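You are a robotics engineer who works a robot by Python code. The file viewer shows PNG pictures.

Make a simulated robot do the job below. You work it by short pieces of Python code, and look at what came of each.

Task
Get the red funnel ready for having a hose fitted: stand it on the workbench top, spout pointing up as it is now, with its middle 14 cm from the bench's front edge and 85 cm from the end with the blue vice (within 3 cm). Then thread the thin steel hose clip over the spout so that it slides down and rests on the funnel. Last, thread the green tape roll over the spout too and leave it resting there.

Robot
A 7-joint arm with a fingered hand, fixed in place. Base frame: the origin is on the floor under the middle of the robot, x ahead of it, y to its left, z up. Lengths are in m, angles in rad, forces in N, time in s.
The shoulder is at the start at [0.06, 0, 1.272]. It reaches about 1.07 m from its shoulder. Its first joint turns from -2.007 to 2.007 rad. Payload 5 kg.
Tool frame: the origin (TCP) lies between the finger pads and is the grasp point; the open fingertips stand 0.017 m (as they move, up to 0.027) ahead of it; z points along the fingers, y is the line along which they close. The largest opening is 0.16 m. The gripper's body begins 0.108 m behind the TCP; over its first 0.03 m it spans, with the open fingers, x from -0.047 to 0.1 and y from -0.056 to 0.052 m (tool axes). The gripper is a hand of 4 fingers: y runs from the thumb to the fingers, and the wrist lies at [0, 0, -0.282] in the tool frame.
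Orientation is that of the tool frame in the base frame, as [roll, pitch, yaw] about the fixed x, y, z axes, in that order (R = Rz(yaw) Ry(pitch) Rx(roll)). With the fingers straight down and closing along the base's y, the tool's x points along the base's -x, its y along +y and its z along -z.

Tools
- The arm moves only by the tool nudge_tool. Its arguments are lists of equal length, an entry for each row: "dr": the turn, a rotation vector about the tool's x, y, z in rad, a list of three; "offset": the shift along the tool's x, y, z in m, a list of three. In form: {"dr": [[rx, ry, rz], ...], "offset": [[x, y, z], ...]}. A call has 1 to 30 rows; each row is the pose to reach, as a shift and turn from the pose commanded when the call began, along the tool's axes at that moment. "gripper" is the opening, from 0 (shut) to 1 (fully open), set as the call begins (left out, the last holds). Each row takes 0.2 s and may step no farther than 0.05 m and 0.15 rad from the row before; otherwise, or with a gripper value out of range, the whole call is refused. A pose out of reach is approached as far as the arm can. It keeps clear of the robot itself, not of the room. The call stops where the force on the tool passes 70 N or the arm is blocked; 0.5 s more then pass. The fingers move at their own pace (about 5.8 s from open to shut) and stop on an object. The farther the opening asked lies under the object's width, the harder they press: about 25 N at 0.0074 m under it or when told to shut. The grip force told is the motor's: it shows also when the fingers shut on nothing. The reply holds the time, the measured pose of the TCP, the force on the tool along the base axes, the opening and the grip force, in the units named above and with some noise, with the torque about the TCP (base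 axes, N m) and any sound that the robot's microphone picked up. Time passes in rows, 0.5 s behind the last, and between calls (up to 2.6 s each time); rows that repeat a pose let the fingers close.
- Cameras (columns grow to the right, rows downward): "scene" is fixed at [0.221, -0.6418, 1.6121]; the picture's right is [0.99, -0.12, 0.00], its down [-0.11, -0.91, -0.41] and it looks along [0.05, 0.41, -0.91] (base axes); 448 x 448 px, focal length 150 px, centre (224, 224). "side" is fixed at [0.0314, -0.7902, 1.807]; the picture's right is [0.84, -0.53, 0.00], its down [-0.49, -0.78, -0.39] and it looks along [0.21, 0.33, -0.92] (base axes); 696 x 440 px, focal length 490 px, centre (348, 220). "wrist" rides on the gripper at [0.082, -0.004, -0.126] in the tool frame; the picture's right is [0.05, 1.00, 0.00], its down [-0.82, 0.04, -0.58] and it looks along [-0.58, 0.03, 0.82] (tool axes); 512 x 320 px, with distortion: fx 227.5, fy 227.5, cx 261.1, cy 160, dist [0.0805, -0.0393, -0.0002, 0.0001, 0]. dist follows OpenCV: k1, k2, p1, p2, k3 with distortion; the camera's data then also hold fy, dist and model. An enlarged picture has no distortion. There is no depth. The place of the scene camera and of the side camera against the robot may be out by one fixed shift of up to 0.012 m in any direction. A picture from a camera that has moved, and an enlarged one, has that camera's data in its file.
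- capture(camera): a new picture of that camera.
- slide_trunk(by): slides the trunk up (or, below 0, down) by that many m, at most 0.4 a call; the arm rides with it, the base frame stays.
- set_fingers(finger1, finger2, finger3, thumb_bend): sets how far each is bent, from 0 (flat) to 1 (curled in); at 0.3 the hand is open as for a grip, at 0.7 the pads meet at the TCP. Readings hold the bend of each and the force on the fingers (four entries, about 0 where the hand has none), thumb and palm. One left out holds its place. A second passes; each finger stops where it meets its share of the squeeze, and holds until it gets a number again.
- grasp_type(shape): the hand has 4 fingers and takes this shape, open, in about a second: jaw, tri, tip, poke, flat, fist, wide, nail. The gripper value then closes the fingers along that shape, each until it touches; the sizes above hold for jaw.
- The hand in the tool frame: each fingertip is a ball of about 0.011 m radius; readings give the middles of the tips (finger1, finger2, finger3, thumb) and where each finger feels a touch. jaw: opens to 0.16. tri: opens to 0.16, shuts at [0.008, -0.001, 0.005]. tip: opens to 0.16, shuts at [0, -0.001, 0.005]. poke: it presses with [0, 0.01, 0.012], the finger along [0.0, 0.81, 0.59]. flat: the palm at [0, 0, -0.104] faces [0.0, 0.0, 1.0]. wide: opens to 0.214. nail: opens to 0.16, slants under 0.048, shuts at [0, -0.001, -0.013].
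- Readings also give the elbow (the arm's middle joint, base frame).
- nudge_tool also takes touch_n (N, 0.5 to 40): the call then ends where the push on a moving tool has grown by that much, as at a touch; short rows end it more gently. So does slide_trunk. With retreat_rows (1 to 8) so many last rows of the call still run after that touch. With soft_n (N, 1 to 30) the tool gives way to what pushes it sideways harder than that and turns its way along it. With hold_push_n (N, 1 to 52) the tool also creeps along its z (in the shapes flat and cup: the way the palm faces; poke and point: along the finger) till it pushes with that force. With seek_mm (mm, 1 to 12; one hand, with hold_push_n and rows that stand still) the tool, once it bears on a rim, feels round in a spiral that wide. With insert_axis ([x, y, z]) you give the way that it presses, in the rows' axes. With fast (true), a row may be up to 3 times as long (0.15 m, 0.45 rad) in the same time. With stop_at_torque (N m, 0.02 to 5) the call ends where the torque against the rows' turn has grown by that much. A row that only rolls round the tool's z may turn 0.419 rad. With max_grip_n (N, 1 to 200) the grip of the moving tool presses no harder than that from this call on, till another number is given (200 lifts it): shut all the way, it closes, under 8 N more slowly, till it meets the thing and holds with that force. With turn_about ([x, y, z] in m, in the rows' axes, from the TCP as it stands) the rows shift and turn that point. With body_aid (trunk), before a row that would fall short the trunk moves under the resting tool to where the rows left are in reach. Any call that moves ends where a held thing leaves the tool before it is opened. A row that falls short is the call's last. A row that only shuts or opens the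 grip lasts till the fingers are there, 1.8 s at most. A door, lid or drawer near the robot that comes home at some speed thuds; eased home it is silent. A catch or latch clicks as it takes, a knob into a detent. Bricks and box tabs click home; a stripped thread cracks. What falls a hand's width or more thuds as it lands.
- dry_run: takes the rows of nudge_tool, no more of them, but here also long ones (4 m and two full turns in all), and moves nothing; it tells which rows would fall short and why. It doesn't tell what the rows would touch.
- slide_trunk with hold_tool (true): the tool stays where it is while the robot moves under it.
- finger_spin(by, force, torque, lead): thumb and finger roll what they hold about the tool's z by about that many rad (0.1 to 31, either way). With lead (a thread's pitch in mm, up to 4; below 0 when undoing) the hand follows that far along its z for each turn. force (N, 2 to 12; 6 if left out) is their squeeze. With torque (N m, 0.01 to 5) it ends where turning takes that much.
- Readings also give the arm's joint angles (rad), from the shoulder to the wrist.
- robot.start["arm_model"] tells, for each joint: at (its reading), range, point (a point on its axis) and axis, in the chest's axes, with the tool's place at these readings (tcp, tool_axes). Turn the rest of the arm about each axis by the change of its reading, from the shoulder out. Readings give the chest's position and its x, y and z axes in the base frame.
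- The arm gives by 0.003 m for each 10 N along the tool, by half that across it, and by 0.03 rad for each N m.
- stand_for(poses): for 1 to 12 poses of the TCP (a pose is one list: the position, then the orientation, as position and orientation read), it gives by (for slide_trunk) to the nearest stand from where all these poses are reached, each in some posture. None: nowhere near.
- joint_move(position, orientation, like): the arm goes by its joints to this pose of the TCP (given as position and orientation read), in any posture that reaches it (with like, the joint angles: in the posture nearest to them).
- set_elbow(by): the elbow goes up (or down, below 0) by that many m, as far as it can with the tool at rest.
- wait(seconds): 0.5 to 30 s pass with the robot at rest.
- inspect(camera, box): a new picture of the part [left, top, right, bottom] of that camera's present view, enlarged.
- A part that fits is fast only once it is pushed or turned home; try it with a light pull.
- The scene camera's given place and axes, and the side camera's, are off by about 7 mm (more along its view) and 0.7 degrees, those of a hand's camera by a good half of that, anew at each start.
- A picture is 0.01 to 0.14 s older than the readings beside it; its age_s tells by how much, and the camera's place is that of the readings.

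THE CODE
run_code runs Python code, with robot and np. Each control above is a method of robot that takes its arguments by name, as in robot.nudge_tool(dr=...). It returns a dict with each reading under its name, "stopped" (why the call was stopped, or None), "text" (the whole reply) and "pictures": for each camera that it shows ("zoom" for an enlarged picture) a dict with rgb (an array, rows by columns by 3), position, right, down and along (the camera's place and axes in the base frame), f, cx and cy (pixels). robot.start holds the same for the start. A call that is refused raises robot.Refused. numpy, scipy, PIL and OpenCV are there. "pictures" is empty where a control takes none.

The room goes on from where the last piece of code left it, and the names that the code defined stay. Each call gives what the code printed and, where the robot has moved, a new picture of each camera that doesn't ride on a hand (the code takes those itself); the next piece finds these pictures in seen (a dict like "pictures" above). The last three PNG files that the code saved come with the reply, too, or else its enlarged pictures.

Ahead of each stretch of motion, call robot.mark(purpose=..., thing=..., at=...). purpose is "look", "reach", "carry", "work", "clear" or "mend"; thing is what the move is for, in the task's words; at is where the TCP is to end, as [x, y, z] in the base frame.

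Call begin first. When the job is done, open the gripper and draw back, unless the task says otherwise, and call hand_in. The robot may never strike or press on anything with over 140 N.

Request:
begin()

```text
The code runs in /workdir/runs/start0.
t: 0.0
position: [0.4396, -0.3585, 1.1649]
orientation: [3.141, -0.002, 3.141]
contact_force: [0.4, -0.3, -0.1]
moment: [0.03, -0.03, 0.02]
gripper_width: 0.1598
grasp_force: 0.0
shape: jaw
bend: [0.3, 0.3, 0.3, 0.3]
finger forces: [0.1, 0.1, 0.0, 0.0, 0.0, 0.0]
fingertips: [[0.0304, 0.0899, 0.0067], [-0.0004, 0.0903, 0.0075], [-0.0301, 0.0903, 0.0066], [-0.0001, -0.0922, 0.0037]]
joint angles: [1.204, 0.393, 0.548, 1.787, -0.567, 1.206, -2.47]
elbow: [0.143, -0.1582, 1.618]
trunk travel left (down, up): [-0.881, 0.109]
chest position: [-0.0, 0.0007, 1.2717]
chest axes: [[1.0, -0.0002, 0.0], [0.0002, 1.0, 0.0001], [0.0, -0.0001, 1.0]]
at 0 s; pictures: scene, side
```

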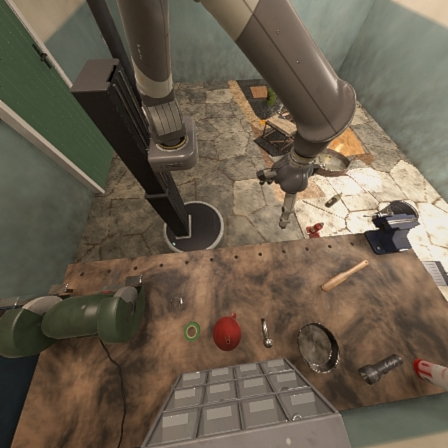

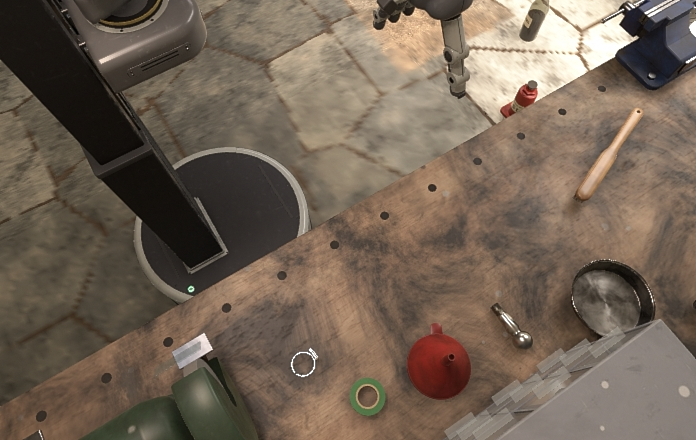

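```python
import json
for k,v in robot.start.items():
    if k=='pictures':
        for c,p in v.items():
            print(c,{a:(b if a!='rgb' else b.shape) for a,b in p.items()})
    else: print(k,v)
from PIL import Image
import cv2
def save(p,name,scale=1):
    im=Image.fromarray(np.asarray(p['rgb']).astype(np.uint8))
    if scale!=1: im=im.resize((int(im.width*scale),int(im.height*scale)),Image.LANCZOS)
    im.save(name)
w=robot.capture(camera='wrist')
print(w['text'])
save(w['pictures']['wrist'],'w0.png',2)
save(robot.start['pictures']['scene'],'sc.png',2.5)
save(robot.start['pictures']['side'],'sd.png',2)
```

```text
stopped None
text t: 0.0
position: [0.4396, -0.3585, 1.1649]
orientation: [3.141, -0.002, 3.141]
contact_force: [0.4, -0.3, -0.1]
moment: [0.03, -0.03, 0.02]
gripper_width: 0.1598
grasp_force: 0.0
shape: jaw
bend: [0.3, 0.3, 0.3, 0.3]
finger forces: [0.1, 0.1, 0.0, 0.0, 0.0, 0.0]
fingertips: [[0.0304, 0.0899, 0.0067], [-0.0004, 0.0903, 0.0075], [-0.0301, 0.0903, 0.0066], [-0.0001, -0.0922, 0.0037]]
joint angles: [1.204, 0.393, 0.548, 1.787, -0.567, 1.206, -2.47]
elbow: [0.143, -0.1582, 1.618]
trunk travel left (down, up): [-0.881, 0.109]
chest position: [-0.0, 0.0007, 1.2717]
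chest axes: [[1.0, -0.0002, 0.0], [0.0002, 1.0, 0.0001], [0.0, -0.0001, 1.0]]
t 0.0
position [0.4396, -0.3585, 1.1649]
orientation [3.141, -0.002, 3.141]
contact_force [0.4, -0.3, -0.1]
moment [0.03, -0.03, 0.02]
gripper_width 0.1598
grasp_force 0.0
shape jaw
bend [0.3, 0.3, 0.3, 0.3]
finger forces [0.1, 0.1, 0.0, 0.0, 0.0, 0.0]
fingertips [[0.0304, 0.0899, 0.0067], [-0.0004, 0.0903, 0.0075], [-0.0301, 0.0903, 0.0066], [-0.0001, -0.0922, 0.0037]]
joint angles [1.204, 0.393, 0.548, 1.787, -0.567, 1.206, -2.47]
elbow [0.143, -0.1582, 1.618]
trunk travel left (down, up) [-0.881, 0.109]
chest position [-0.0, 0.0007, 1.2717]
chest axes [[1.0, -0.0002, 0.0], [0.0002, 1.0, 0.0001], [0.0, -0.0001, 1.0]]
scene {'position': array([ 0.221 , -0.6418,  1.6121]), 'right': array([ 0.9922, -0.1249,  0.    ]), 'down': array([-0.1139, -0.905 , -0.41  ]), 'along': array([ 0.0512,  0.4068, -0.9121]), 'f': 150.1, 'cx': 224.0, 'cy': 224.0, 'age_s': 0.017, 'rgb': (448, 448, 3)}
wrist {'position': array([ 0.358 , -0.366 ,  1.2903]), 'right': array([-0.0517,  0.9987, -0.001 ]), 'down': array([0.8145, 0.0427, 0.5785]), 'along': array([ 0.5778,  0.0291, -0.8157]), 'f': 227.5, 'cx': 261.1, 'cy': 160.0, 'fy': 227.5, 'dist': array([ 0.0805, -0.0393, -0.0002,  0.0001,  0.    ]), 'model': 'radial', 'age_s': 0.025, 'rgb': (320, 512, 3)}
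side {'position': array([ 0.0314, -0.7902,  1.807 ]), 'right': array([ 0.8449, -0.5349,  0.    ]), 'down': array([-0.4935, -0.7796, -0.3857]), 'along': array([ 0.2063,  0.3259, -0.9226]), 'f': 490.2, 'cx': 348.0, 'cy': 220.0, 'age_s': 0.022, 'rgb': (440, 696, 3)}
arm_model {'at': [1.20498, 0.39252, 0.54856, 1.78739, -0.56741, 1.2062, -2.46947], 'range': [[-1.95477, 1.95477], [-0.31416, 2.70526], [-2.56563, 2.56563], [0.03491, 2.56563], [-2.86234, 2.86234], [-2.86234, 2.86234], [-3.00197, 3.00197]], 'point': [[0.06, 0.0001, -0.0999], [0.06, 0.0001, 0.0001], [0.0758, -0.0414, 0.1073], [0.1433, -0.1598, 0.3446], [0.2459, -0.2362, 0.3125], [0.4388, -0.3592, 0.1742], [0.4388, -0.3592, 0.1042]], 'axis': [[0.0, -0.0001, -1.0], [0.9338, 0.3577, 0.0], [0.1368, -0.3572, 0.924], [0.6245, 0.7551, 0.1994], [0.7216, -0.4602, -0.5173], [0.6779, 0.5386, -0.5004], [0.0, -0.0004, -1.0]], 'slides': [False, False, False, False, False, False, False], 'tcp': [0.4388, -0.3593, -0.1076], 'tool_axes': [[-1.0, 0.0006, 0.0], [0.0007, 1.0, -0.0004], [0.0, -0.0004, -1.0]]}
taken
at 0 s; pictures: w0.png, sc.png, sd.png
```

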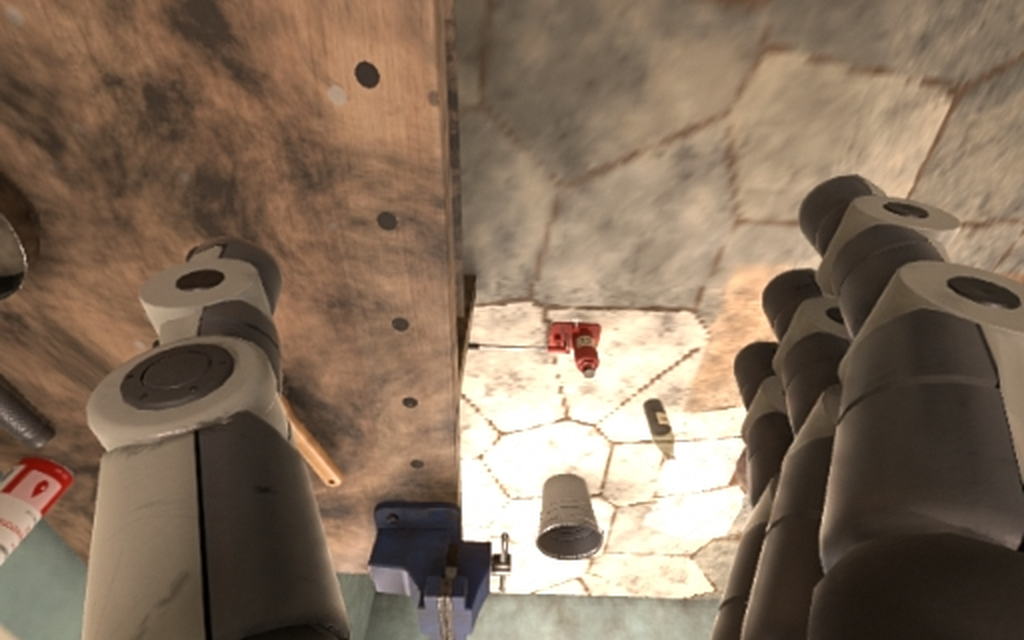

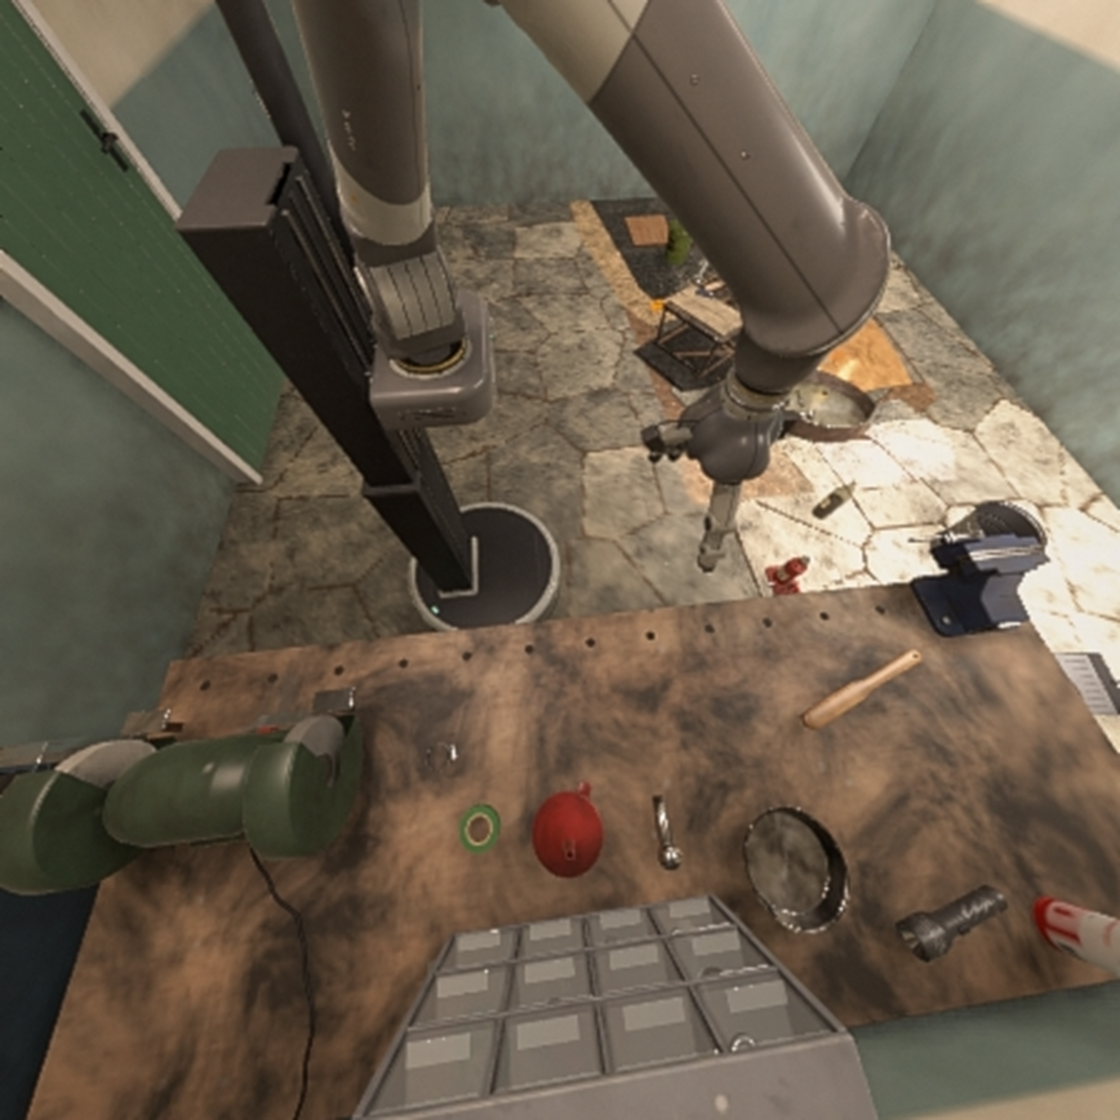

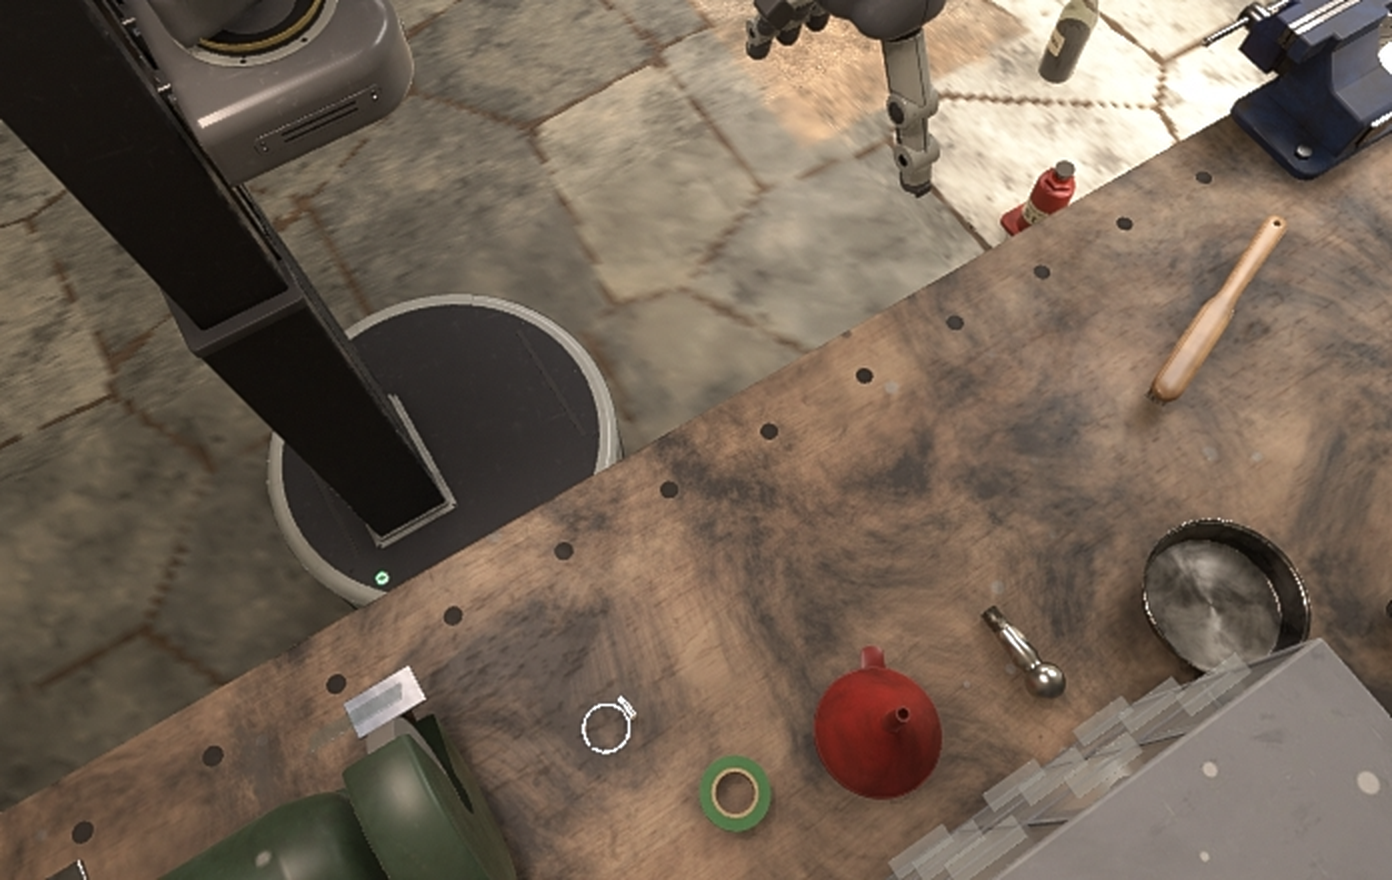

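```python
Z={}
def insp(cam,box,name):
    r=robot.inspect(camera=cam,box=box)
    p=r['pictures']['zoom']; Z[name]=p
    print(name,{a:(b if a!='rgb' else b.shape) for a,b in p.items()})
    save(p,name+'.png')
    return p
insp('side',[390,310,490,410],'s_fun')
insp('side',[274,332,334,392],'s_clip')
insp('side',[332,362,402,432],'s_tape')
```

```text
s_fun {'position': array([ 0.0314, -0.7902,  1.807 ]), 'right': array([ 0.8449, -0.5349,  0.    ]), 'down': array([-0.4935, -0.7796, -0.3857]), 'along': array([ 0.2063,  0.3259, -0.9226]), 'f': 2157.0, 'cx': -56.8, 'cy': -396.0, 'age_s': 0.022, 'rgb': (440, 696, 3)}
s_clip {'position': array([ 0.0314, -0.7902,  1.807 ]), 'right': array([ 0.8449, -0.5349,  0.    ]), 'down': array([-0.4935, -0.7796, -0.3857]), 'along': array([ 0.2063,  0.3259, -0.9226]), 'f': 3595.0, 'cx': 670.7, 'cy': -821.3, 'age_s': 0.022, 'rgb': (440, 696, 3)}
s_tape {'position': array([ 0.0314, -0.7902,  1.807 ]), 'right': array([ 0.8449, -0.5349,  0.    ]), 'down': array([-0.4935, -0.7796, -0.3857]), 'along': array([ 0.2063,  0.3259, -0.9226]), 'f': 3081.4, 'cx': 228.6, 'cy': -892.6, 'age_s': 0.022, 'rgb': (440, 696, 3)}
at 0 s; pictures: s_fun.png, s_clip.png, s_tape.png
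```

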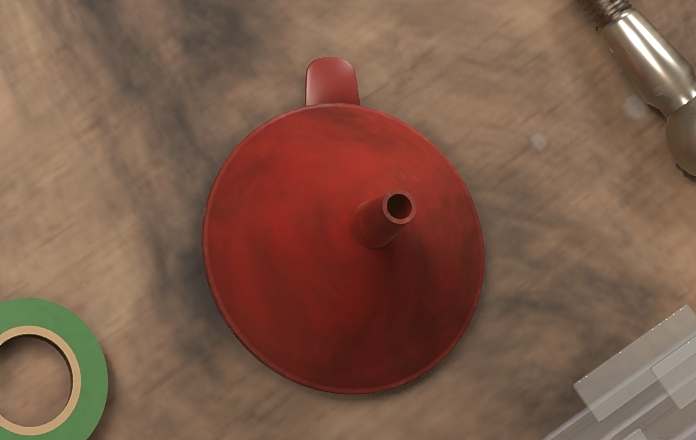

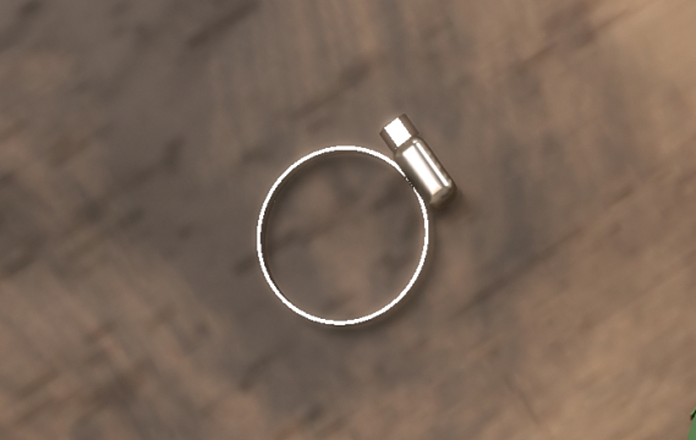

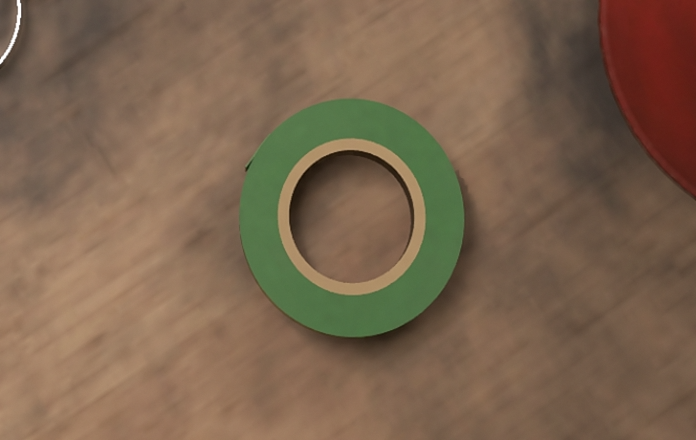

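```python
insp('scene',[200,303,256,359],'c_fun')
insp('scene',[160,285,210,345],'c_clip')
insp('scene',[348,190,448,330],'c_end')
```

```text
c_fun {'position': array([ 0.221 , -0.6418,  1.6121]), 'right': array([ 0.9922, -0.1249,  0.    ]), 'down': array([-0.1139, -0.905 , -0.41  ]), 'along': array([ 0.0512,  0.4068, -0.9121]), 'f': 1201.1, 'cx': 192.0, 'cy': -632.0, 'age_s': 0.017, 'rgb': (448, 448, 3)}
c_clip {'position': array([ 0.221 , -0.6418,  1.6121]), 'right': array([ 0.9922, -0.1249,  0.    ]), 'down': array([-0.1139, -0.905 , -0.41  ]), 'along': array([ 0.0512,  0.4068, -0.9121]), 'f': 1121.0, 'cx': 515.2, 'cy': -455.5, 'age_s': 0.017, 'rgb': (448, 448, 3)}
c_end {'position': array([ 0.221 , -0.6418,  1.6121]), 'right': array([ 0.9922, -0.1249,  0.    ]), 'down': array([-0.1139, -0.905 , -0.41  ]), 'along': array([ 0.0512,  0.4068, -0.9121]), 'f': 480.4, 'cx': -268.8, 'cy': 108.8, 'age_s': 0.017, 'rgb': (448, 448, 3)}
at 0 s; pictures: c_fun.png, c_clip.png, c_end.png
```

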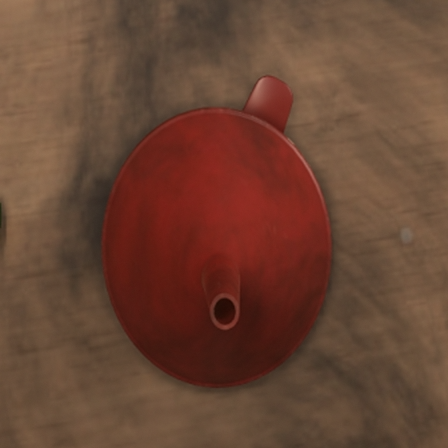

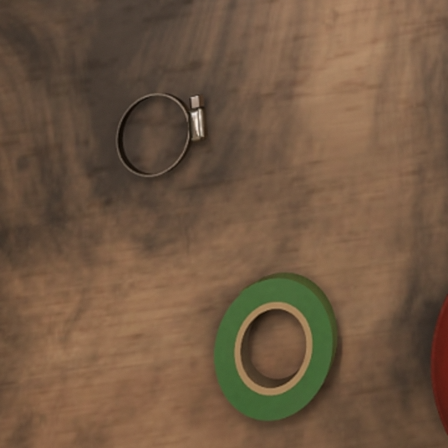

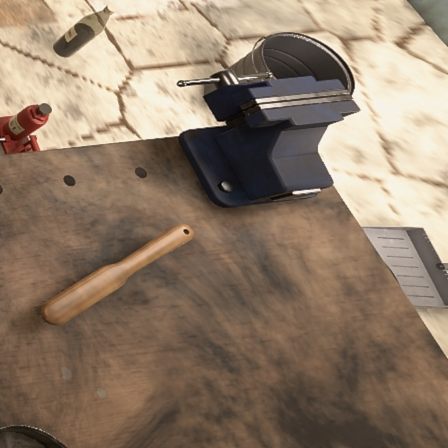

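```python
from scipy.spatial.transform import Rotation as Rot
def ray(p,u,v):
    if 'dist' in p and p.get('dist') is not None:
        K=np.array([[p['f'],0,p['cx']],[0,p.get('fy',p['f']),p['cy']],[0,0,1]])
        x,y=cv2.undistortPoints(np.array([[[u,v]]],float),K,np.array(p['dist'],float))[0,0]
    else:
        x=(u-p['cx'])/p['f'];y=(v-p['cy'])/p['f']
    d=x*np.array(p['right'])+y*np.array(p['down'])+np.array(p['along'])
    return np.array(p['position'],float),d/np.linalg.norm(d)
def onz(p,u,v,z):
    o,d=ray(p,u,v);return o+d*(z-o[2])/d[2]
def tri(*rs):
    A=np.zeros((3,3));b=np.zeros(3)
    for o,d in rs:
        M=np.eye(3)-np.outer(d,d);A+=M;b+=M@o
    x=np.linalg.solve(A,b)
    return x,[float(np.linalg.norm(np.cross(x-o,d))) for o,d in rs]
def proj(p,X):
    X=np.atleast_2d(X)-np.array(p['position'])
    z=X@np.array(p['along']);x=X@np.array(p['right'])/z;y=X@np.array(p['down'])/z
    if 'dist' in p and p.get('dist') is not None:
        k1,k2,p1,p2,k3=p['dist'];r2=x*x+y*y;s=1+k1*r2+k2*r2*r2+k3*r2**3
        x,y=x*s+2*p1*x*y+p2*(r2+2*x*x),y*s+p1*(r2+2*y*y)+2*p2*x*y
    return np.c_[p['cx']+p['f']*x,p['cy']+p['f']*y]
np.set_printoptions(precision=4,suppress=True,linewidth=160)
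SC=robot.start['pictures']['scene'];SD=robot.start['pictures']['side'];W0=w['pictures']['wrist']
print('spout',tri(ray(Z['s_fun'],399,207),ray(Z['c_fun'],224.5,311)))
print('funnel rim c',tri(ray(Z['s_fun'],344,248),ray(Z['c_fun'],217,246)))
print('tape',tri(ray(Z['s_tape'],352,217),ray(Z['c_clip'],273,348)))
print('clip',tri(ray(Z['s_clip'],343,235),ray(Z['c_clip'],153,135.5)))
sc_h=np.array([[205,686],[273,678],[339,670],[403,663],[466,656],[529,649],[590,642],[650,635],[709,629],[767,622],[824,616],[880,610]])/2.5
sd_h=np.array([[83,832],[213,756],[336,684],[453,615],[563,551],[669,489],[769,431],[864,375],[955,322],[1042,271],[1124,223],[1203,177]])/2
w_h=np.array([[367,75],[387,220],[400,324],[410,402],[417,464]])/2
for z in [0.9]:
    print(np.array([onz(SC,*h,z) for h in sc_h]))
    print(np.array([onz(SD,*h,z) for h in sd_h]))
    print(np.array([onz(W0,*h,z) for h in w_h]))
for a,b in zip(sc_h,sd_h): print(tri(ray(SC,*a),ray(SD,*b)))
```

```text
spout (array([ 0.2178, -0.7918,  1.0192]), [0.0032532388368072883, 0.0032532388368070996])
funnel rim c (array([ 0.2164, -0.7935,  0.9081]), [0.0029362796707928388, 0.0029362796707930053])
tape (array([ 0.0819, -0.7679,  0.9178]), [0.003006698153939288, 0.0030066981539392675])
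clip (array([ 0.0167, -0.6622,  0.9087]), [0.002023500869418867, 0.0020235008694189636])
[[-0.4069 -0.4918  0.9   ]
 [-0.2876 -0.4929  0.9   ]
 [-0.1698 -0.4934  0.9   ]
 [-0.0536 -0.4954  0.9   ]
 [ 0.0624 -0.4972  0.9   ]
 [ 0.1802 -0.499   0.9   ]
 [ 0.2961 -0.5003  0.9   ]
 [ 0.4118 -0.5014  0.9   ]
 [ 0.5269 -0.5042  0.9   ]
 [ 0.6423 -0.5049  0.9   ]
 [ 0.7567 -0.5073  0.9   ]
 [ 0.8708 -0.5094  0.9   ]]
[[-0.406  -0.4965  0.9   ]
 [-0.2883 -0.4972  0.9   ]
 [-0.1705 -0.4979  0.9   ]
 [-0.052  -0.4981  0.9   ]
 [ 0.065  -0.499   0.9   ]
 [ 0.1839 -0.4997  0.9   ]
 [ 0.3015 -0.5008  0.9   ]
 [ 0.4195 -0.5011  0.9   ]
 [ 0.5375 -0.502   0.9   ]
 [ 0.656  -0.5026  0.9   ]
 [ 0.7728 -0.5032  0.9   ]
 [ 0.8902 -0.5041  0.9   ]]
[[ 0.4164 -0.4795  0.9   ]
 [ 0.5304 -0.4796  0.9   ]
 [ 0.6464 -0.4803  0.9   ]
 [ 0.7616 -0.4799  0.9   ]
 [ 0.8777 -0.4804  0.9   ]]
(array([-0.4086, -0.4932,  0.8966]), [0.002190316598571295, 0.0021903165985713846])
(array([-0.2915, -0.4932,  0.8931]), [0.0018347887507144352, 0.0018347887507144973])
(array([-0.1728, -0.4937,  0.8928]), [0.0018500156502915506, 0.001850015650291476])
(array([-0.0525, -0.497 ,  0.9013]), [0.001460164936010869, 0.0014601649360107378])
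(array([ 0.0643, -0.4996,  0.9056]), [0.0013350356280221294, 0.0013350356280221758])
(array([ 0.1815, -0.5023,  0.9116]), [0.001167820855506564, 0.001167820855506446])
(array([ 0.2949, -0.5056,  0.9197]), [0.001658484521365622, 0.0016584845213657735])
(array([ 0.4048, -0.5093,  0.9311]), [0.0021789728030208095, 0.0021789728030208824])
(array([ 0.5083, -0.5155,  0.9484]), [0.002846853891078435, 0.0028468538910785])
(array([ 0.6146, -0.5175,  0.9539]), [0.004422208182072368, 0.004422208182072583])
(array([ 0.722 , -0.5191,  0.9544]), [0.00537482312271774, 0.00537482312271809])
(array([ 0.8384, -0.5183,  0.9452]), [0.006679791013917127, 0.006679791013917025])
at 0 s; pictures: none, as the robot has not moved
```

```python
def zoom(cam,u,v,h):
    W,H={'scene':(448,448),'side':(696,440),'wrist':(512,320)}[cam]
    l=max(0,min(W-2*h,u-h));t=max(0,min(H-2*h,v-h))
    return robot.inspect(camera=cam,box=[int(l),int(t),int(l+2*h),int(t+2*h)])['pictures']['zoom']
def blob(p,uv,R):
    g=np.asarray(p['rgb']).astype(float)
    g=cv2.GaussianBlur(g,(0,0),1.0)
    u,v=int(round(uv[0])),int(round(uv[1]))
    c=np.median(g[v-2:v+3,u-2:u+3].reshape(-1,3),0)
    # radial edges
    pts=[]
    from scipy.ndimage import map_coordinates
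    gr=g[...,0]
    for a in np.linspace(0,2*np.pi,48,endpoint=False):
        r=np.arange(1,R,0.25);xs=uv[0]+r*np.cos(a);ys=uv[1]+r*np.sin(a)
        s=map_coordinates(gr,[ys,xs],order=1)
        d=np.gradient(s);i=np.argmax(d)
        pts.append([xs[i],ys[i]])
    pts=np.array(pts,np.float32)
    for _ in range(4):
        e=cv2.fitEllipse(pts)
        cc=np.array(e[0]);th=np.radians(e[2]);Rm=np.array([[np.cos(th),np.sin(th)],[-np.sin(th),np.cos(th)]])
        q=(pts-cc)@Rm.T/(np.array(e[1])/2);res=np.abs(np.linalg.norm(q,axis=1)-1)
        pts=pts[res<=max(np.percentile(res,85),0.03)]
    return np.array(e[0])+0.5,e
obs={}
tiles=[]
for cam,P,hs,off in [('scene',SC,sc_h,0),('side',SD,sd_h,0),('wrist',W0,w_h,7)]:
    for i,h in enumerate(hs):
        p=zoom(cam,h[0],h[1],37 if cam!='wrist' else 28)
        o,d=ray(P,*h);uv=proj(p,o+d)[0]
        c,e=blob(p,uv,{'scene':19,'side':40,'wrist':50 if i<2 else 35}[cam])
        obs[(cam,i+off)]=ray(p,*c)
        im=np.ascontiguousarray(p['rgb']).astype(np.uint8).copy();cv2.ellipse(im,e,(0,255,0),1)
        im=cv2.copyMakeBorder(im,60,60,60,60,0)
        tiles.append(im[int(c[1]):int(c[1])+120,int(c[0]):int(c[0])+120])
        print(cam,i+off,onz(p,*c,0.9))
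tiles+= [np.zeros_like(tiles[0])]*(32-len(tiles))
Image.fromarray(np.vstack([np.hstack(tiles[i*8:i*8+8]) for i in range(4)])).save('holes.png')
insp('side',[360,0,490,110],'s_hand')
insp('scene',[245,155,325,235],'c_hand')
```

```text
scene 0 [-0.4056 -0.4918  0.9   ]
scene 1 [-0.2875 -0.4934  0.9   ]
scene 2 [-0.1698 -0.495   0.9   ]
scene 3 [-0.0525 -0.4966  0.9   ]
scene 4 [ 0.0644 -0.4983  0.9   ]
scene 5 [ 0.1809 -0.4998  0.9   ]
scene 6 [ 0.2969 -0.5014  0.9   ]
scene 7 [ 0.4125 -0.503   0.9   ]
scene 8 [ 0.5278 -0.5046  0.9   ]
scene 9 [ 0.6426 -0.5062  0.9   ]
scene 10 [ 0.7571 -0.5078  0.9   ]
scene 11 [ 0.871  -0.5094  0.9   ]
side 0 [-0.4063 -0.4967  0.9   ]
side 1 [-0.2883 -0.4975  0.9   ]
side 2 [-0.1703 -0.4982  0.9   ]
side 3 [-0.0523 -0.499   0.9   ]
side 4 [ 0.0656 -0.4998  0.9   ]
side 5 [ 0.1836 -0.5006  0.9   ]
side 6 [ 0.3015 -0.5014  0.9   ]
side 7 [ 0.4193 -0.5021  0.9   ]
side 8 [ 0.5371 -0.5029  0.9   ]
side 9 [ 0.6548 -0.5037  0.9   ]
side 10 [ 0.7727 -0.5045  0.9   ]
side 11 [ 0.8903 -0.5052  0.9   ]
wrist 7 [ 0.4162 -0.4795  0.9   ]
wrist 8 [ 0.5313 -0.4797  0.9   ]
wrist 9 [ 0.6466 -0.48    0.9   ]
wrist 10 [ 0.7619 -0.4802  0.9   ]
wrist 11 [ 0.8775 -0.4805  0.9   ]
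s_hand {'position': array([ 0.0314, -0.7902,  1.807 ]), 'right': array([ 0.8449, -0.5349,  0.    ]), 'down': array([-0.4935, -0.7796, -0.3857]), 'along': array([ 0.2063,  0.3259, -0.9226]), 'f': 1960.9, 'cx': 40.0, 'cy': 880.0, 'age_s': 0.022, 'rgb': (440, 696, 3)}
c_hand {'position': array([ 0.221 , -0.6418,  1.6121]), 'right': array([ 0.9922, -0.1249,  0.    ]), 'down': array([-0.1139, -0.905 , -0.41  ]), 'along': array([ 0.0512,  0.4068, -0.9121]), 'f': 840.7, 'cx': -117.6, 'cy': 386.4, 'age_s': 0.017, 'rgb': (448, 448, 3)}
at 0 s; pictures: holes.png, s_hand.png, c_hand.png
```

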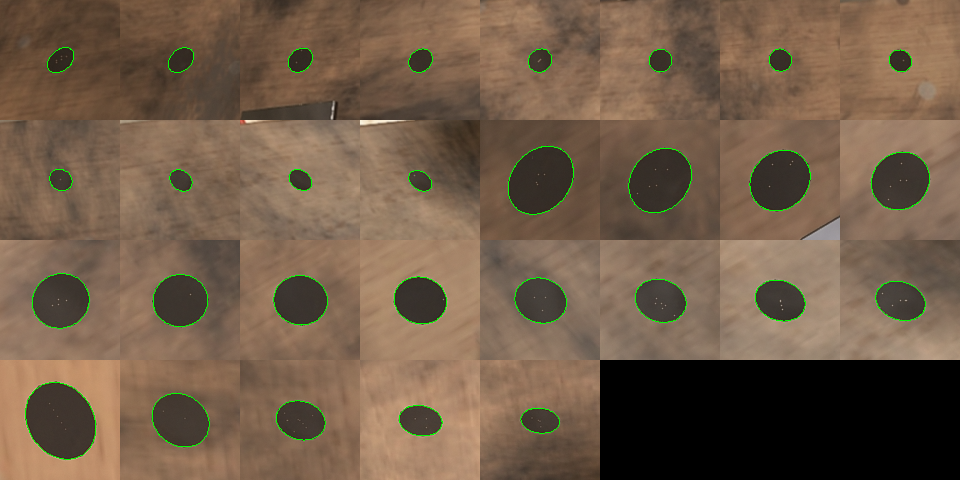

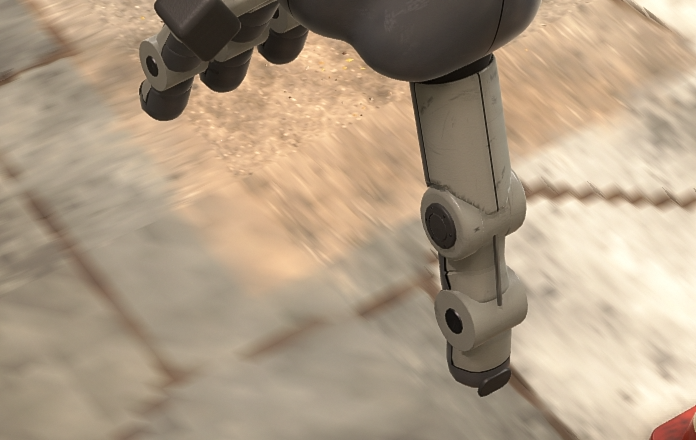

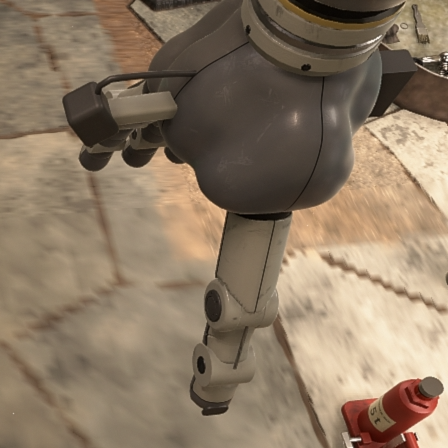

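```python
def pose(r): return np.array(r['position'],float),Rot.from_euler('xyz',r['orientation']).as_matrix()
p0,R0=pose(robot.start)
tips=p0+np.array(robot.start['fingertips'])@R0.T
print(tips)
print(proj(Z['s_hand'],tips));print(proj(Z['c_hand'],tips));print(proj(W0,tips)*2)
insp('wrist',[150,230,260,320],'w_end')
insp('wrist',[190,0,270,80],'w_edge')
insp('scene',[395,230,448,330],'c_end2')
```

```text
[[ 0.4092 -0.2686  1.1583]
 [ 0.44   -0.2682  1.1575]
 [ 0.4697 -0.2682  1.1583]
 [ 0.4396 -0.4507  1.1611]]
[[133.1807  85.5546]
 [191.688   57.4899]
 [248.0495  28.442 ]
 [445.0125 341.7826]]
[[ 87.1916 133.3931]
 [130.686  129.4027]
 [173.1866 124.3422]
 [206.8549 364.6219]]
[[839.5223 217.9835]
 [796.9276 302.777 ]
 [766.106  369.8639]
 [246.9893 283.225 ]]
w_end {'position': array([ 0.358 , -0.366 ,  1.2903]), 'right': array([-0.0517,  0.9987, -0.001 ]), 'down': array([0.8145, 0.0427, 0.5785]), 'along': array([ 0.5778,  0.0291, -0.8157]), 'f': 836.5, 'cx': 457.7, 'cy': -252.0, 'age_s': 0.025, 'rgb': (320, 512, 3)}
w_edge {'position': array([ 0.358 , -0.366 ,  1.2903]), 'right': array([-0.0517,  0.9987, -0.001 ]), 'down': array([0.8145, 0.0427, 0.5785]), 'along': array([ 0.5778,  0.0291, -0.8157]), 'f': 950.2, 'cx': 383.7, 'cy': 648.9, 'age_s': 0.025, 'rgb': (320, 512, 3)}
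c_end2 {'position': array([ 0.221 , -0.6418,  1.6121]), 'right': array([ 0.9922, -0.1249,  0.    ]), 'down': array([-0.1139, -0.905 , -0.41  ]), 'along': array([ 0.0512,  0.4068, -0.9121]), 'f': 672.6, 'cx': -555.5, 'cy': -26.9, 'age_s': 0.017, 'rgb': (448, 448, 3)}
at 0 s; pictures: w_end.png, w_edge.png, c_end2.png
```

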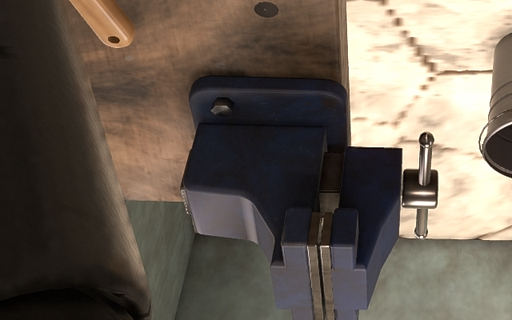

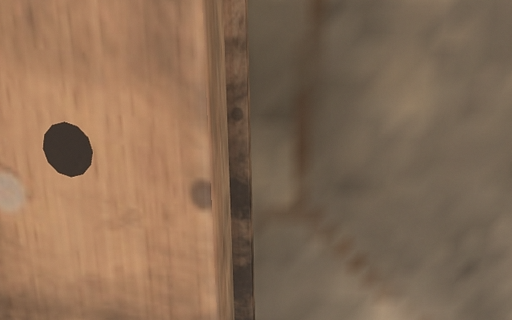

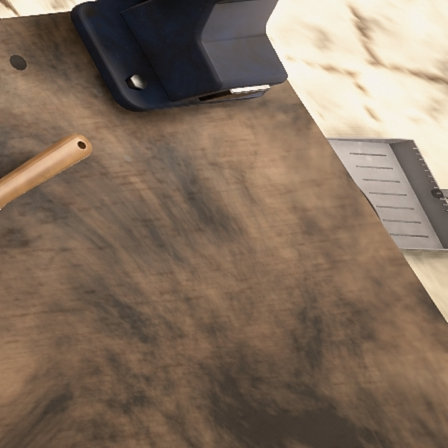

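```python
from scipy.optimize import least_squares
# observations: (cam, ray, key, sigma)
OB=[]
for (cam,i),r in obs.items(): OB.append((cam,r,('h',i),0.0005,R0))
for uv,i in [((165,96),0),((225,67),1),((282,39),2),((479,359),3)]: OB.append(('side',ray(Z['s_hand'],*uv),('k',tips[i]),0.0015,None))
for uv,i in [((95,154),0),((138,151),1),((210,392),3)]: OB.append(('scene',ray(Z['c_hand'],*uv),('k',tips[i]),0.003,None))
OB+=[('side',ray(Z['s_fun'],399,207),('p','spout'),0.0006,None),('scene',ray(Z['c_fun'],224.5,311),('p','spout'),0.001,None),
('side',ray(Z['s_tape'],352,217),('p','tape'),0.0006,None),('scene',ray(Z['c_clip'],273,348),('p','tape'),0.001,None),
('side',ray(Z['s_clip'],343,235),('p','clip'),0.0006,None),('scene',ray(Z['c_clip'],153,135.5),('p','clip'),0.001,None),
('wrist',ray(Z['w_end'],114,40),('p','brush'),0.0015,R0),('scene',ray(Z['c_end2'],81.5,145),('p','brush'),0.0015,None),('side',ray(SD,1277/2,223.5/2),('p','brush'),0.0015,None)]
PT0={'spout':[0.218,-0.79,1.02],'tape':[0.08,-0.77,0.917],'clip':[0.017,-0.66,0.909],'brush':[0.88,-0.6,0.92]}
def corr(cam,r,x,Rt=None):
    o,d=r
    if cam=='wrist':
        return o+Rt@x[12:15],Rot.from_rotvec(Rt@x[15:18]).apply(d)
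    k=0 if cam=='scene' else 6
    return o+x[k:k+3]+x[18:21],Rot.from_rotvec(x[k+3:k+6]).apply(d)
def BA(extra=None):
    names=list(PT0)
    def f(x):
        res=[]
        zt,hx,hy,sp,an=x[21:26]
        for cam,r,key,s,Rt in OB:
            o,d=corr(cam,r,x,Rt)
            if key[0]=='h': X=np.array([hx+(key[1]-7)*sp*np.cos(an),hy+(key[1]-7)*sp*np.sin(an),zt])
            elif key[0]=='k': X=key[1]
            else: j=names.index(key[1]);X=x[26+3*j:29+3*j]
            v=X-o;res+=list((v/np.linalg.norm(v)-d)/s)
        res+=list(x[0:3]/0.005)+list(x[6:9]/0.005)+list(x[3:6]/0.008)+list(x[9:12]/0.008)+list(x[12:15]/0.003)+list(x[15:18]/0.005)+list(x[18:21]/0.006)
        if extra: res+=extra(x,{n:x[26+3*j:29+3*j] for j,n in enumerate(names)})
        return np.array(res)
    x0=np.r_[np.zeros(21),0.9,0.416,-0.48,0.116,0,np.concatenate([PT0[n] for n in names])]
    s=least_squares(f,x0,x_scale=0.01)
    C=np.sqrt(np.diag(np.linalg.inv(s.jac.T@s.jac)))
    x=s.x
    print('cost',s.cost,'\nscene',x[:6],'\nside',x[6:12],'\nwrist',x[12:18],'\nshift',x[18:21],'\nbench',x[21:26],C[21:26])
    for j,n in enumerate(names): print(n,x[26+3*j:29+3*j],C[26+3*j:29+3*j])
    return x
X=BA()
def cp(p,cam,Rt=None):
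    q=dict(p)
    for k in ['right','down','along']:
        o,d=corr(cam,(np.array(p['position'],float),np.array(p[k],float)),X,Rt);q[k]=d
    q['position']=o
    return q
zt=X[21]
print('end',[onz(cp(Z['c_end2'],'scene'),*uv,zt) for uv in [(290,82),(328,139),(402,250),(447,319)]],[onz(cp(Z['w_end'],'wrist',R0),*uv,zt) for uv in [(130,200),(180,202)]])
print('front',[onz(cp(Z['w_edge'],'wrist',R0),*uv,zt) for uv in [(212,200),(204,5)]],[onz(cp(SD,'side'),*uv,zt) for uv in [(311,227),(180,303),(600,66)]],[onz(cp(SC,'scene'),*uv,zt) for uv in [(171/2.5,660/2.5),(900/2.5,584/2.5)]])
```

```text
cost 6.590121604892088 
scene [-0.0016  0.0009  0.004   0.0034 -0.0106  0.0104] 
side [-0.0011  0.005  -0.003  -0.0024 -0.0011  0.0052] 
wrist [-0.002  -0.0001  0.0004  0.      0.0015 -0.0005] 
shift [-0.0038  0.0086  0.0014] 
bench [ 0.8836  0.42   -0.4841  0.1198 -0.0012] [0.0049 0.0018 0.0017 0.001  0.0033]
spout [ 0.2181 -0.7814  1.0094] [0.0021 0.0029 0.0049]
tape [ 0.0802 -0.7582  0.9042] [0.0027 0.003  0.0056]
clip [ 0.013  -0.651   0.8946] [0.0029 0.0025 0.0057]
brush [ 0.8849 -0.5836  0.9244] [0.0059 0.0026 0.0052]
end [array([ 1.1965, -0.541 ,  0.8836]), array([ 1.1976, -0.6052,  0.8836]), array([ 1.1995, -0.7183,  0.8836]), array([ 1.1996, -0.7816,  0.8836])] [array([ 1.1959, -0.6388,  0.8836]), array([ 1.1972, -0.5912,  0.8836])]
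front [array([ 0.4349, -0.43  ,  0.8836]), array([ 0.3714, -0.4296,  0.8836])] [array([ 0.1601, -0.4257,  0.8836]), array([-0.1298, -0.428 ,  0.8836]), array([ 0.9409, -0.4338,  0.8836])] [array([-0.496 , -0.4272,  0.8836]), array([ 0.9675, -0.4354,  0.8836])]
at 0 s; pictures: none, as the robot has not moved
```

```python
sf=cp(Z['s_fun'],'side');cf=cp(Z['c_fun'],'scene');sc_=cp(Z['s_clip'],'side');st=cp(Z['s_tape'],'side');cc=cp(Z['c_clip'],'scene')
def circ(P):
    P=np.array(P)[:,:2];A=np.c_[2*P,np.ones(len(P))];s=np.linalg.lstsq(A,(P**2).sum(1),rcond=None)[0];r=np.sqrt(s[2]+s[0]**2+s[1]**2)
    return s[:2],round(2*r,4),np.linalg.norm(P-s[:2],axis=1)-r
print('rim',circ([onz(sf,*uv,zt+0.005) for uv in [(202,240),(485,255),(335,103),(350,394),(241,142),(445,350)]]))
print('rim',circ([onz(cf,*uv,zt+0.005) for uv in [(103,245),(332,238),(220,108),(217,387)]]))
print('tip',circ([onz(sf,*uv,1.009) for uv in [(382,207),(416,208),(399,190),(399,225)]]))
print('tab',onz(sf,331,58,zt+0.003),onz(cf,276,76,zt+0.003))
print('neck',tri(ray(sf,375,225),ray(cf,221,277)), 44/2157*0.85, 38/1201*0.56)
print('clip',circ([onz(sc_,*uv,0.8946) for uv in [(257,238),(429,232),(345,146),(340,325)]]))
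print('screw',[onz(sc_,*uv,0.893) for uv in [(392,121),(444,202),(457,190),(404,114)]])
print('tape',circ([onz(st,*uv,0.904) for uv in [(240,217),(464,217),(352,98),(352,337)]]),circ([onz(st,*uv,0.904) for uv in [(289,217),(414,217),(352,150),(352,283)]]))
SCc=cp(SC,'scene');SDc=cp(SD,'side')
print('cab top corner',tri(ray(SCc,852/2.5,1036/2.5),ray(SDc,1318/2,638/2)))
print('cab bottom',onz(SCc,452/2.5,936/2.5,zt),onz(SCc,712/2.5,896/2.5,zt))
print('ratchet',onz(SDc,990/2,612/2,zt+0.01),onz(SDc,1047/2,680/2,zt+0.015))
print('grinder rest',tri(ray(SCc,353/2.5,688/2.5),ray(SDc,410/2,668/2)))
print('grinder guard',tri(ray(SCc,358/2.5,712/2.5),ray(SDc,433/2,716/2)))
# top view
def topview(p,z,x0=-0.4,x1=0.7,y0=-1.05,y1=-0.35,s=1000):
    xs,ys=np.meshgrid(np.arange(x0,x1,1/s),np.arange(y1,y0,-1/s))
    uv=proj(p,np.c_[xs.ravel(),ys.ravel(),np.full(xs.size,z)]).astype(np.float32)-0.5
    im=cv2.remap(np.asarray(p['rgb']).astype(np.uint8),uv[:,0].reshape(xs.shape),uv[:,1].reshape(xs.shape),cv2.INTER_CUBIC)
    for x in np.arange(np.ceil(x0*10)/10,x1,0.1):
        cv2.line(im,(int((x-x0)*s),0),(int((x-x0)*s),im.shape[0]),(255,255,0),1);cv2.putText(im,'%.1f'%x,(int((x-x0)*s)+2,12),0,0.4,(255,255,255))
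    for y in np.arange(np.ceil(y0*10)/10,y1,0.1):
        cv2.line(im,(0,int((y1-y)*s)),(im.shape[1],int((y1-y)*s)),(255,255,0),1);cv2.putText(im,'%.1f'%y,(2,int((y1-y)*s)-2),0,0.4,(255,255,255))
    cv2.circle(im,(int((0.347-x0)*s),int((y1+0.569)*s)),int(0.056*s),(0,255,0),1)
    return im
Image.fromarray(topview(SDc,zt)).save('top.png')
insp('scene',[90,260,190,360],'c_gr')
insp('side',[120,320,300,440],'s_gr')
```

```text
rim (array([ 0.2187, -0.7818]), np.float64(0.1146), array([ 0.0003,  0.0008, -0.0001,  0.0004, -0.0003, -0.0011]))
rim (array([ 0.2187, -0.7828]), np.float64(0.115), array([-0.0001, -0.0001,  0.0001,  0.0001]))
tip (array([ 0.2181, -0.7815]), np.float64(0.0122), array([-0., -0.,  0.,  0.]))
tab [ 0.2599 -0.7175  0.8866] [ 0.2581 -0.7152  0.8866]
neck (array([ 0.2185, -0.782 ,  0.9576]), [0.00040360676026353186, 0.0004036067602636566]) 0.017338896615669914 0.017718567860116573
clip (array([ 0.013 , -0.6508]), np.float64(0.0421), array([-0.0001, -0.0001,  0.0001,  0.0001]))
screw [array([ 0.0369, -0.6335,  0.893 ]), array([ 0.0379, -0.657 ,  0.893 ]), array([ 0.0421, -0.6563,  0.893 ]), array([ 0.0403, -0.6336,  0.893 ])]
tape (array([ 0.0805, -0.758 ]), np.float64(0.0619), array([-0.0001, -0.0001,  0.0001,  0.0001])) (array([ 0.0804, -0.758 ]), np.float64(0.0345), array([-0., -0.,  0.,  0.]))
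cab top corner (array([ 0.428 , -0.8825,  1.1842]), [0.0007977579725007712, 0.0007977579725006707])
cab bottom [ 0.0335 -0.8881  0.8836] [ 0.4279 -0.8886  0.8836]
ratchet [ 0.3709 -0.7505  0.8936] [ 0.3738 -0.8273  0.8986]
grinder rest (array([-0.1004, -0.5337,  0.981 ]), [0.0008992619001454136, 0.0008992619001454433])
grinder guard (array([-0.1082, -0.5678,  0.939 ]), [0.0018575106301917741, 0.0018575106301916176])
c_gr {'position': array([ 0.221 , -0.6418,  1.6121]), 'right': array([ 0.9922, -0.1249,  0.    ]), 'down': array([-0.1139, -0.905 , -0.41  ]), 'along': array([ 0.0512,  0.4068, -0.9121]), 'f': 672.6, 'cx': 600.3, 'cy': -161.3, 'age_s': 0.017, 'rgb': (448, 448, 3)}
s_gr {'position': array([ 0.0314, -0.7902,  1.807 ]), 'right': array([ 0.8449, -0.5349,  0.    ]), 'down': array([-0.4935, -0.7796, -0.3857]), 'along': array([ 0.2063,  0.3259, -0.9226]), 'f': 1797.5, 'cx': 854.0, 'cy': -366.7, 'age_s': 0.022, 'rgb': (440, 696, 3)}
at 0 s; pictures: top.png, c_gr.png, s_gr.png
```

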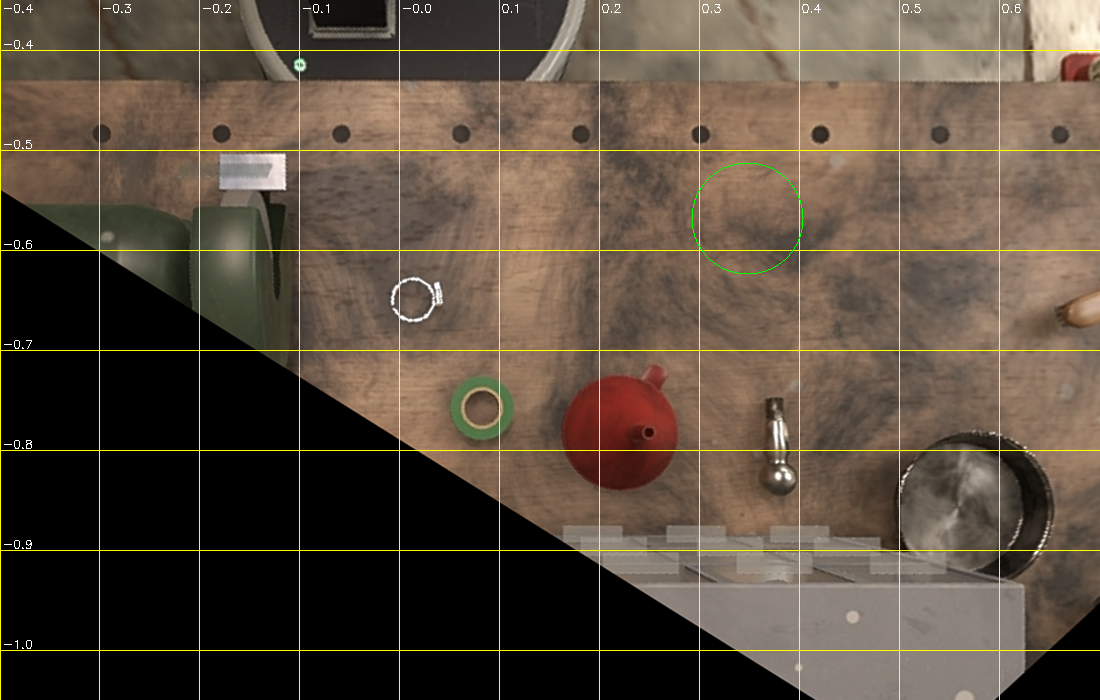

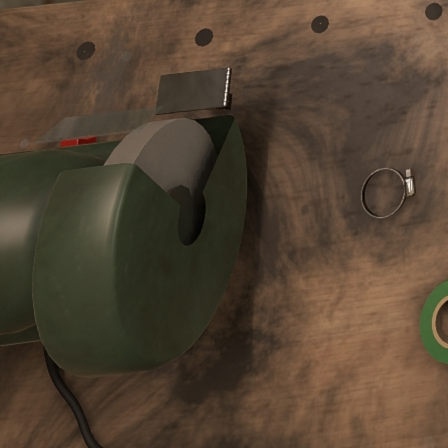

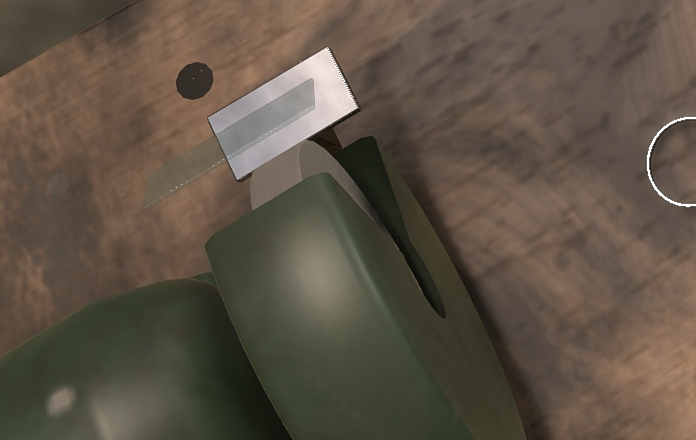

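```python
from scipy.interpolate import CubicSpline, PchipInterpolator
def Rpsi(psi):
    a=np.radians(psi);x=np.array([np.cos(a),np.sin(a),0]);z=np.array([0,0,-1.]);return np.c_[x,np.cross(z,x),z]
def eul(R): return list(Rot.from_matrix(R).as_euler('xyz'))
S={'p':p0.copy(),'R':Rpsi(180),'psi':180.}
def plan(wps,v=0.035,wmax=0.11,nmin=3,bez=True):
    """wps: list of (pos,psi); smooth Bezier through control points, eased"""
    P=np.array([S['p']]+[np.array(w[0],float) for w in wps]);A=np.array([S['psi']]+[w[1] for w in wps],float)
    from math import comb
    t=np.linspace(0,1,600);n=len(P)-1
    B=np.array([comb(n,k)*t**k*(1-t)**(n-k) for k in range(n+1)]).T
    C=B@P;a=B@A
    ds=np.sqrt((np.linalg.norm(np.diff(C,axis=0),axis=1)/v)**2+(np.radians(np.diff(a))/wmax)**2*0.5)
    ds=np.maximum(ds,np.abs(np.radians(np.diff(a)))/wmax)+1e-9
    s=np.r_[0,np.cumsum(ds)]
    N=int(min(30,max(nmin,np.ceil(s[-1])+3)))
    k=np.arange(N)+0.5;vel=np.minimum(1,np.minimum(k,N-k)/3.0);u=np.cumsum(vel)/vel.sum()*s[-1]
    return [(np.array([np.interp(x,s,C[:,j]) for j in range(3)]),float(np.interp(x,s,a))) for x in u]
def rows(path):
    return dict(offset=[[float(x) for x in S['R'].T@(p-S['p'])] for p,a in path],dr=[[float(x) for x in Rot.from_matrix(S['R'].T@Rpsi(a)).as_rotvec()] for p,a in path])
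def go(path,**kw):
    global last
    r=robot.nudge_tool(**rows(path),**kw);last=r
    if r['stopped']:
        S['p'],_=pose(r);Rm=pose(r)[1];S['psi']=path[-1][1] if abs(path[-1][1]-S['psi'])<1e-6 else np.degrees(np.arctan2(Rm[1,0],Rm[0,0]));S['R']=Rpsi(S['psi'])
    else:
        S['p']=np.array(path[-1][0],float);S['psi']=path[-1][1];S['R']=Rpsi(S['psi'])
    print(r['text']);print('cmd',S['p'],S['psi'],'stopped',r['stopped'])
    return r
poses=[[0.218,-0.782,0.98]+eul(Rpsi(95)),[0.218,-0.76,1.07]+eul(Rpsi(95)),[0.347,-0.569,0.98]+eul(Rpsi(95)),[0.013,-0.651,0.90]+eul(Rpsi(-5)),[0.347,-0.569,1.06]+eul(Rpsi(30)),[0.08,-0.758,0.90]+eul(Rpsi(90))]
print(robot.stand_for(poses=poses)['text'])
path=plan([([0.27,-0.60,1.15],105),([0.218,-0.772,1.065],92)])
for p,a in path: print(p,round(a,1))
print(robot.dry_run(**rows(path))['text'])
insp('scene',[250,110,350,210],'c_wr')
```

```text
by: None
[ 0.4373 -0.3617  1.1647] 179.0
[ 0.4306 -0.3714  1.164 ] 176.0
[ 0.4193 -0.3878  1.1628] 171.1
[ 0.4058 -0.4077  1.1611] 165.2
[ 0.3924 -0.4278  1.159 ] 159.3
[ 0.379  -0.4483  1.1566] 153.6
[ 0.3657 -0.4692  1.1539] 147.9
[ 0.3525 -0.4904  1.1507] 142.3
[ 0.3395 -0.512   1.1471] 136.8
[ 0.3265 -0.5341  1.1431] 131.5
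[ 0.3137 -0.5566  1.1384] 126.2
[ 0.301  -0.5796  1.1332] 121.1
[ 0.2886 -0.6032  1.1273] 116.2
[ 0.2764 -0.6273  1.1206] 111.6
[ 0.2646 -0.6521  1.1131] 107.1
[ 0.2531 -0.6776  1.1046] 103.0
[ 0.2422 -0.7037  1.0949] 99.2
[ 0.2319 -0.7306  1.084 ] 95.9
[ 0.2239 -0.7534  1.0739] 93.6
[ 0.2194 -0.7673  1.0673] 92.4
[ 0.218 -0.772  1.065] 92.0
would fall short: row 20, 21 (row 20: the arm is stretched; short by 0.004 m and 0.0 rad; no clear posture reaches the last pose from here; it does with the tool turned by [-0.262, -0.017, 0.0] rad about the base axes; with body_aid the robot looks for a place from which the rows are in reach)
fingertips at the last pose, as now bent (base frame): [[0.306, -0.74, 1.058], [0.307, -0.77, 1.058], [0.308, -0.8, 1.058], [0.125, -0.776, 1.061]]
c_wr {'position': array([ 0.221 , -0.6418,  1.6121]), 'right': array([ 0.9922, -0.1249,  0.    ]), 'down': array([-0.1139, -0.905 , -0.41  ]), 'along': array([ 0.0512,  0.4068, -0.9121]), 'f': 672.6, 'cx': -116.5, 'cy': 510.7, 'age_s': 0.017, 'rgb': (448, 448, 3)}
at 0 s; pictures: scene, side, c_wr.png
```

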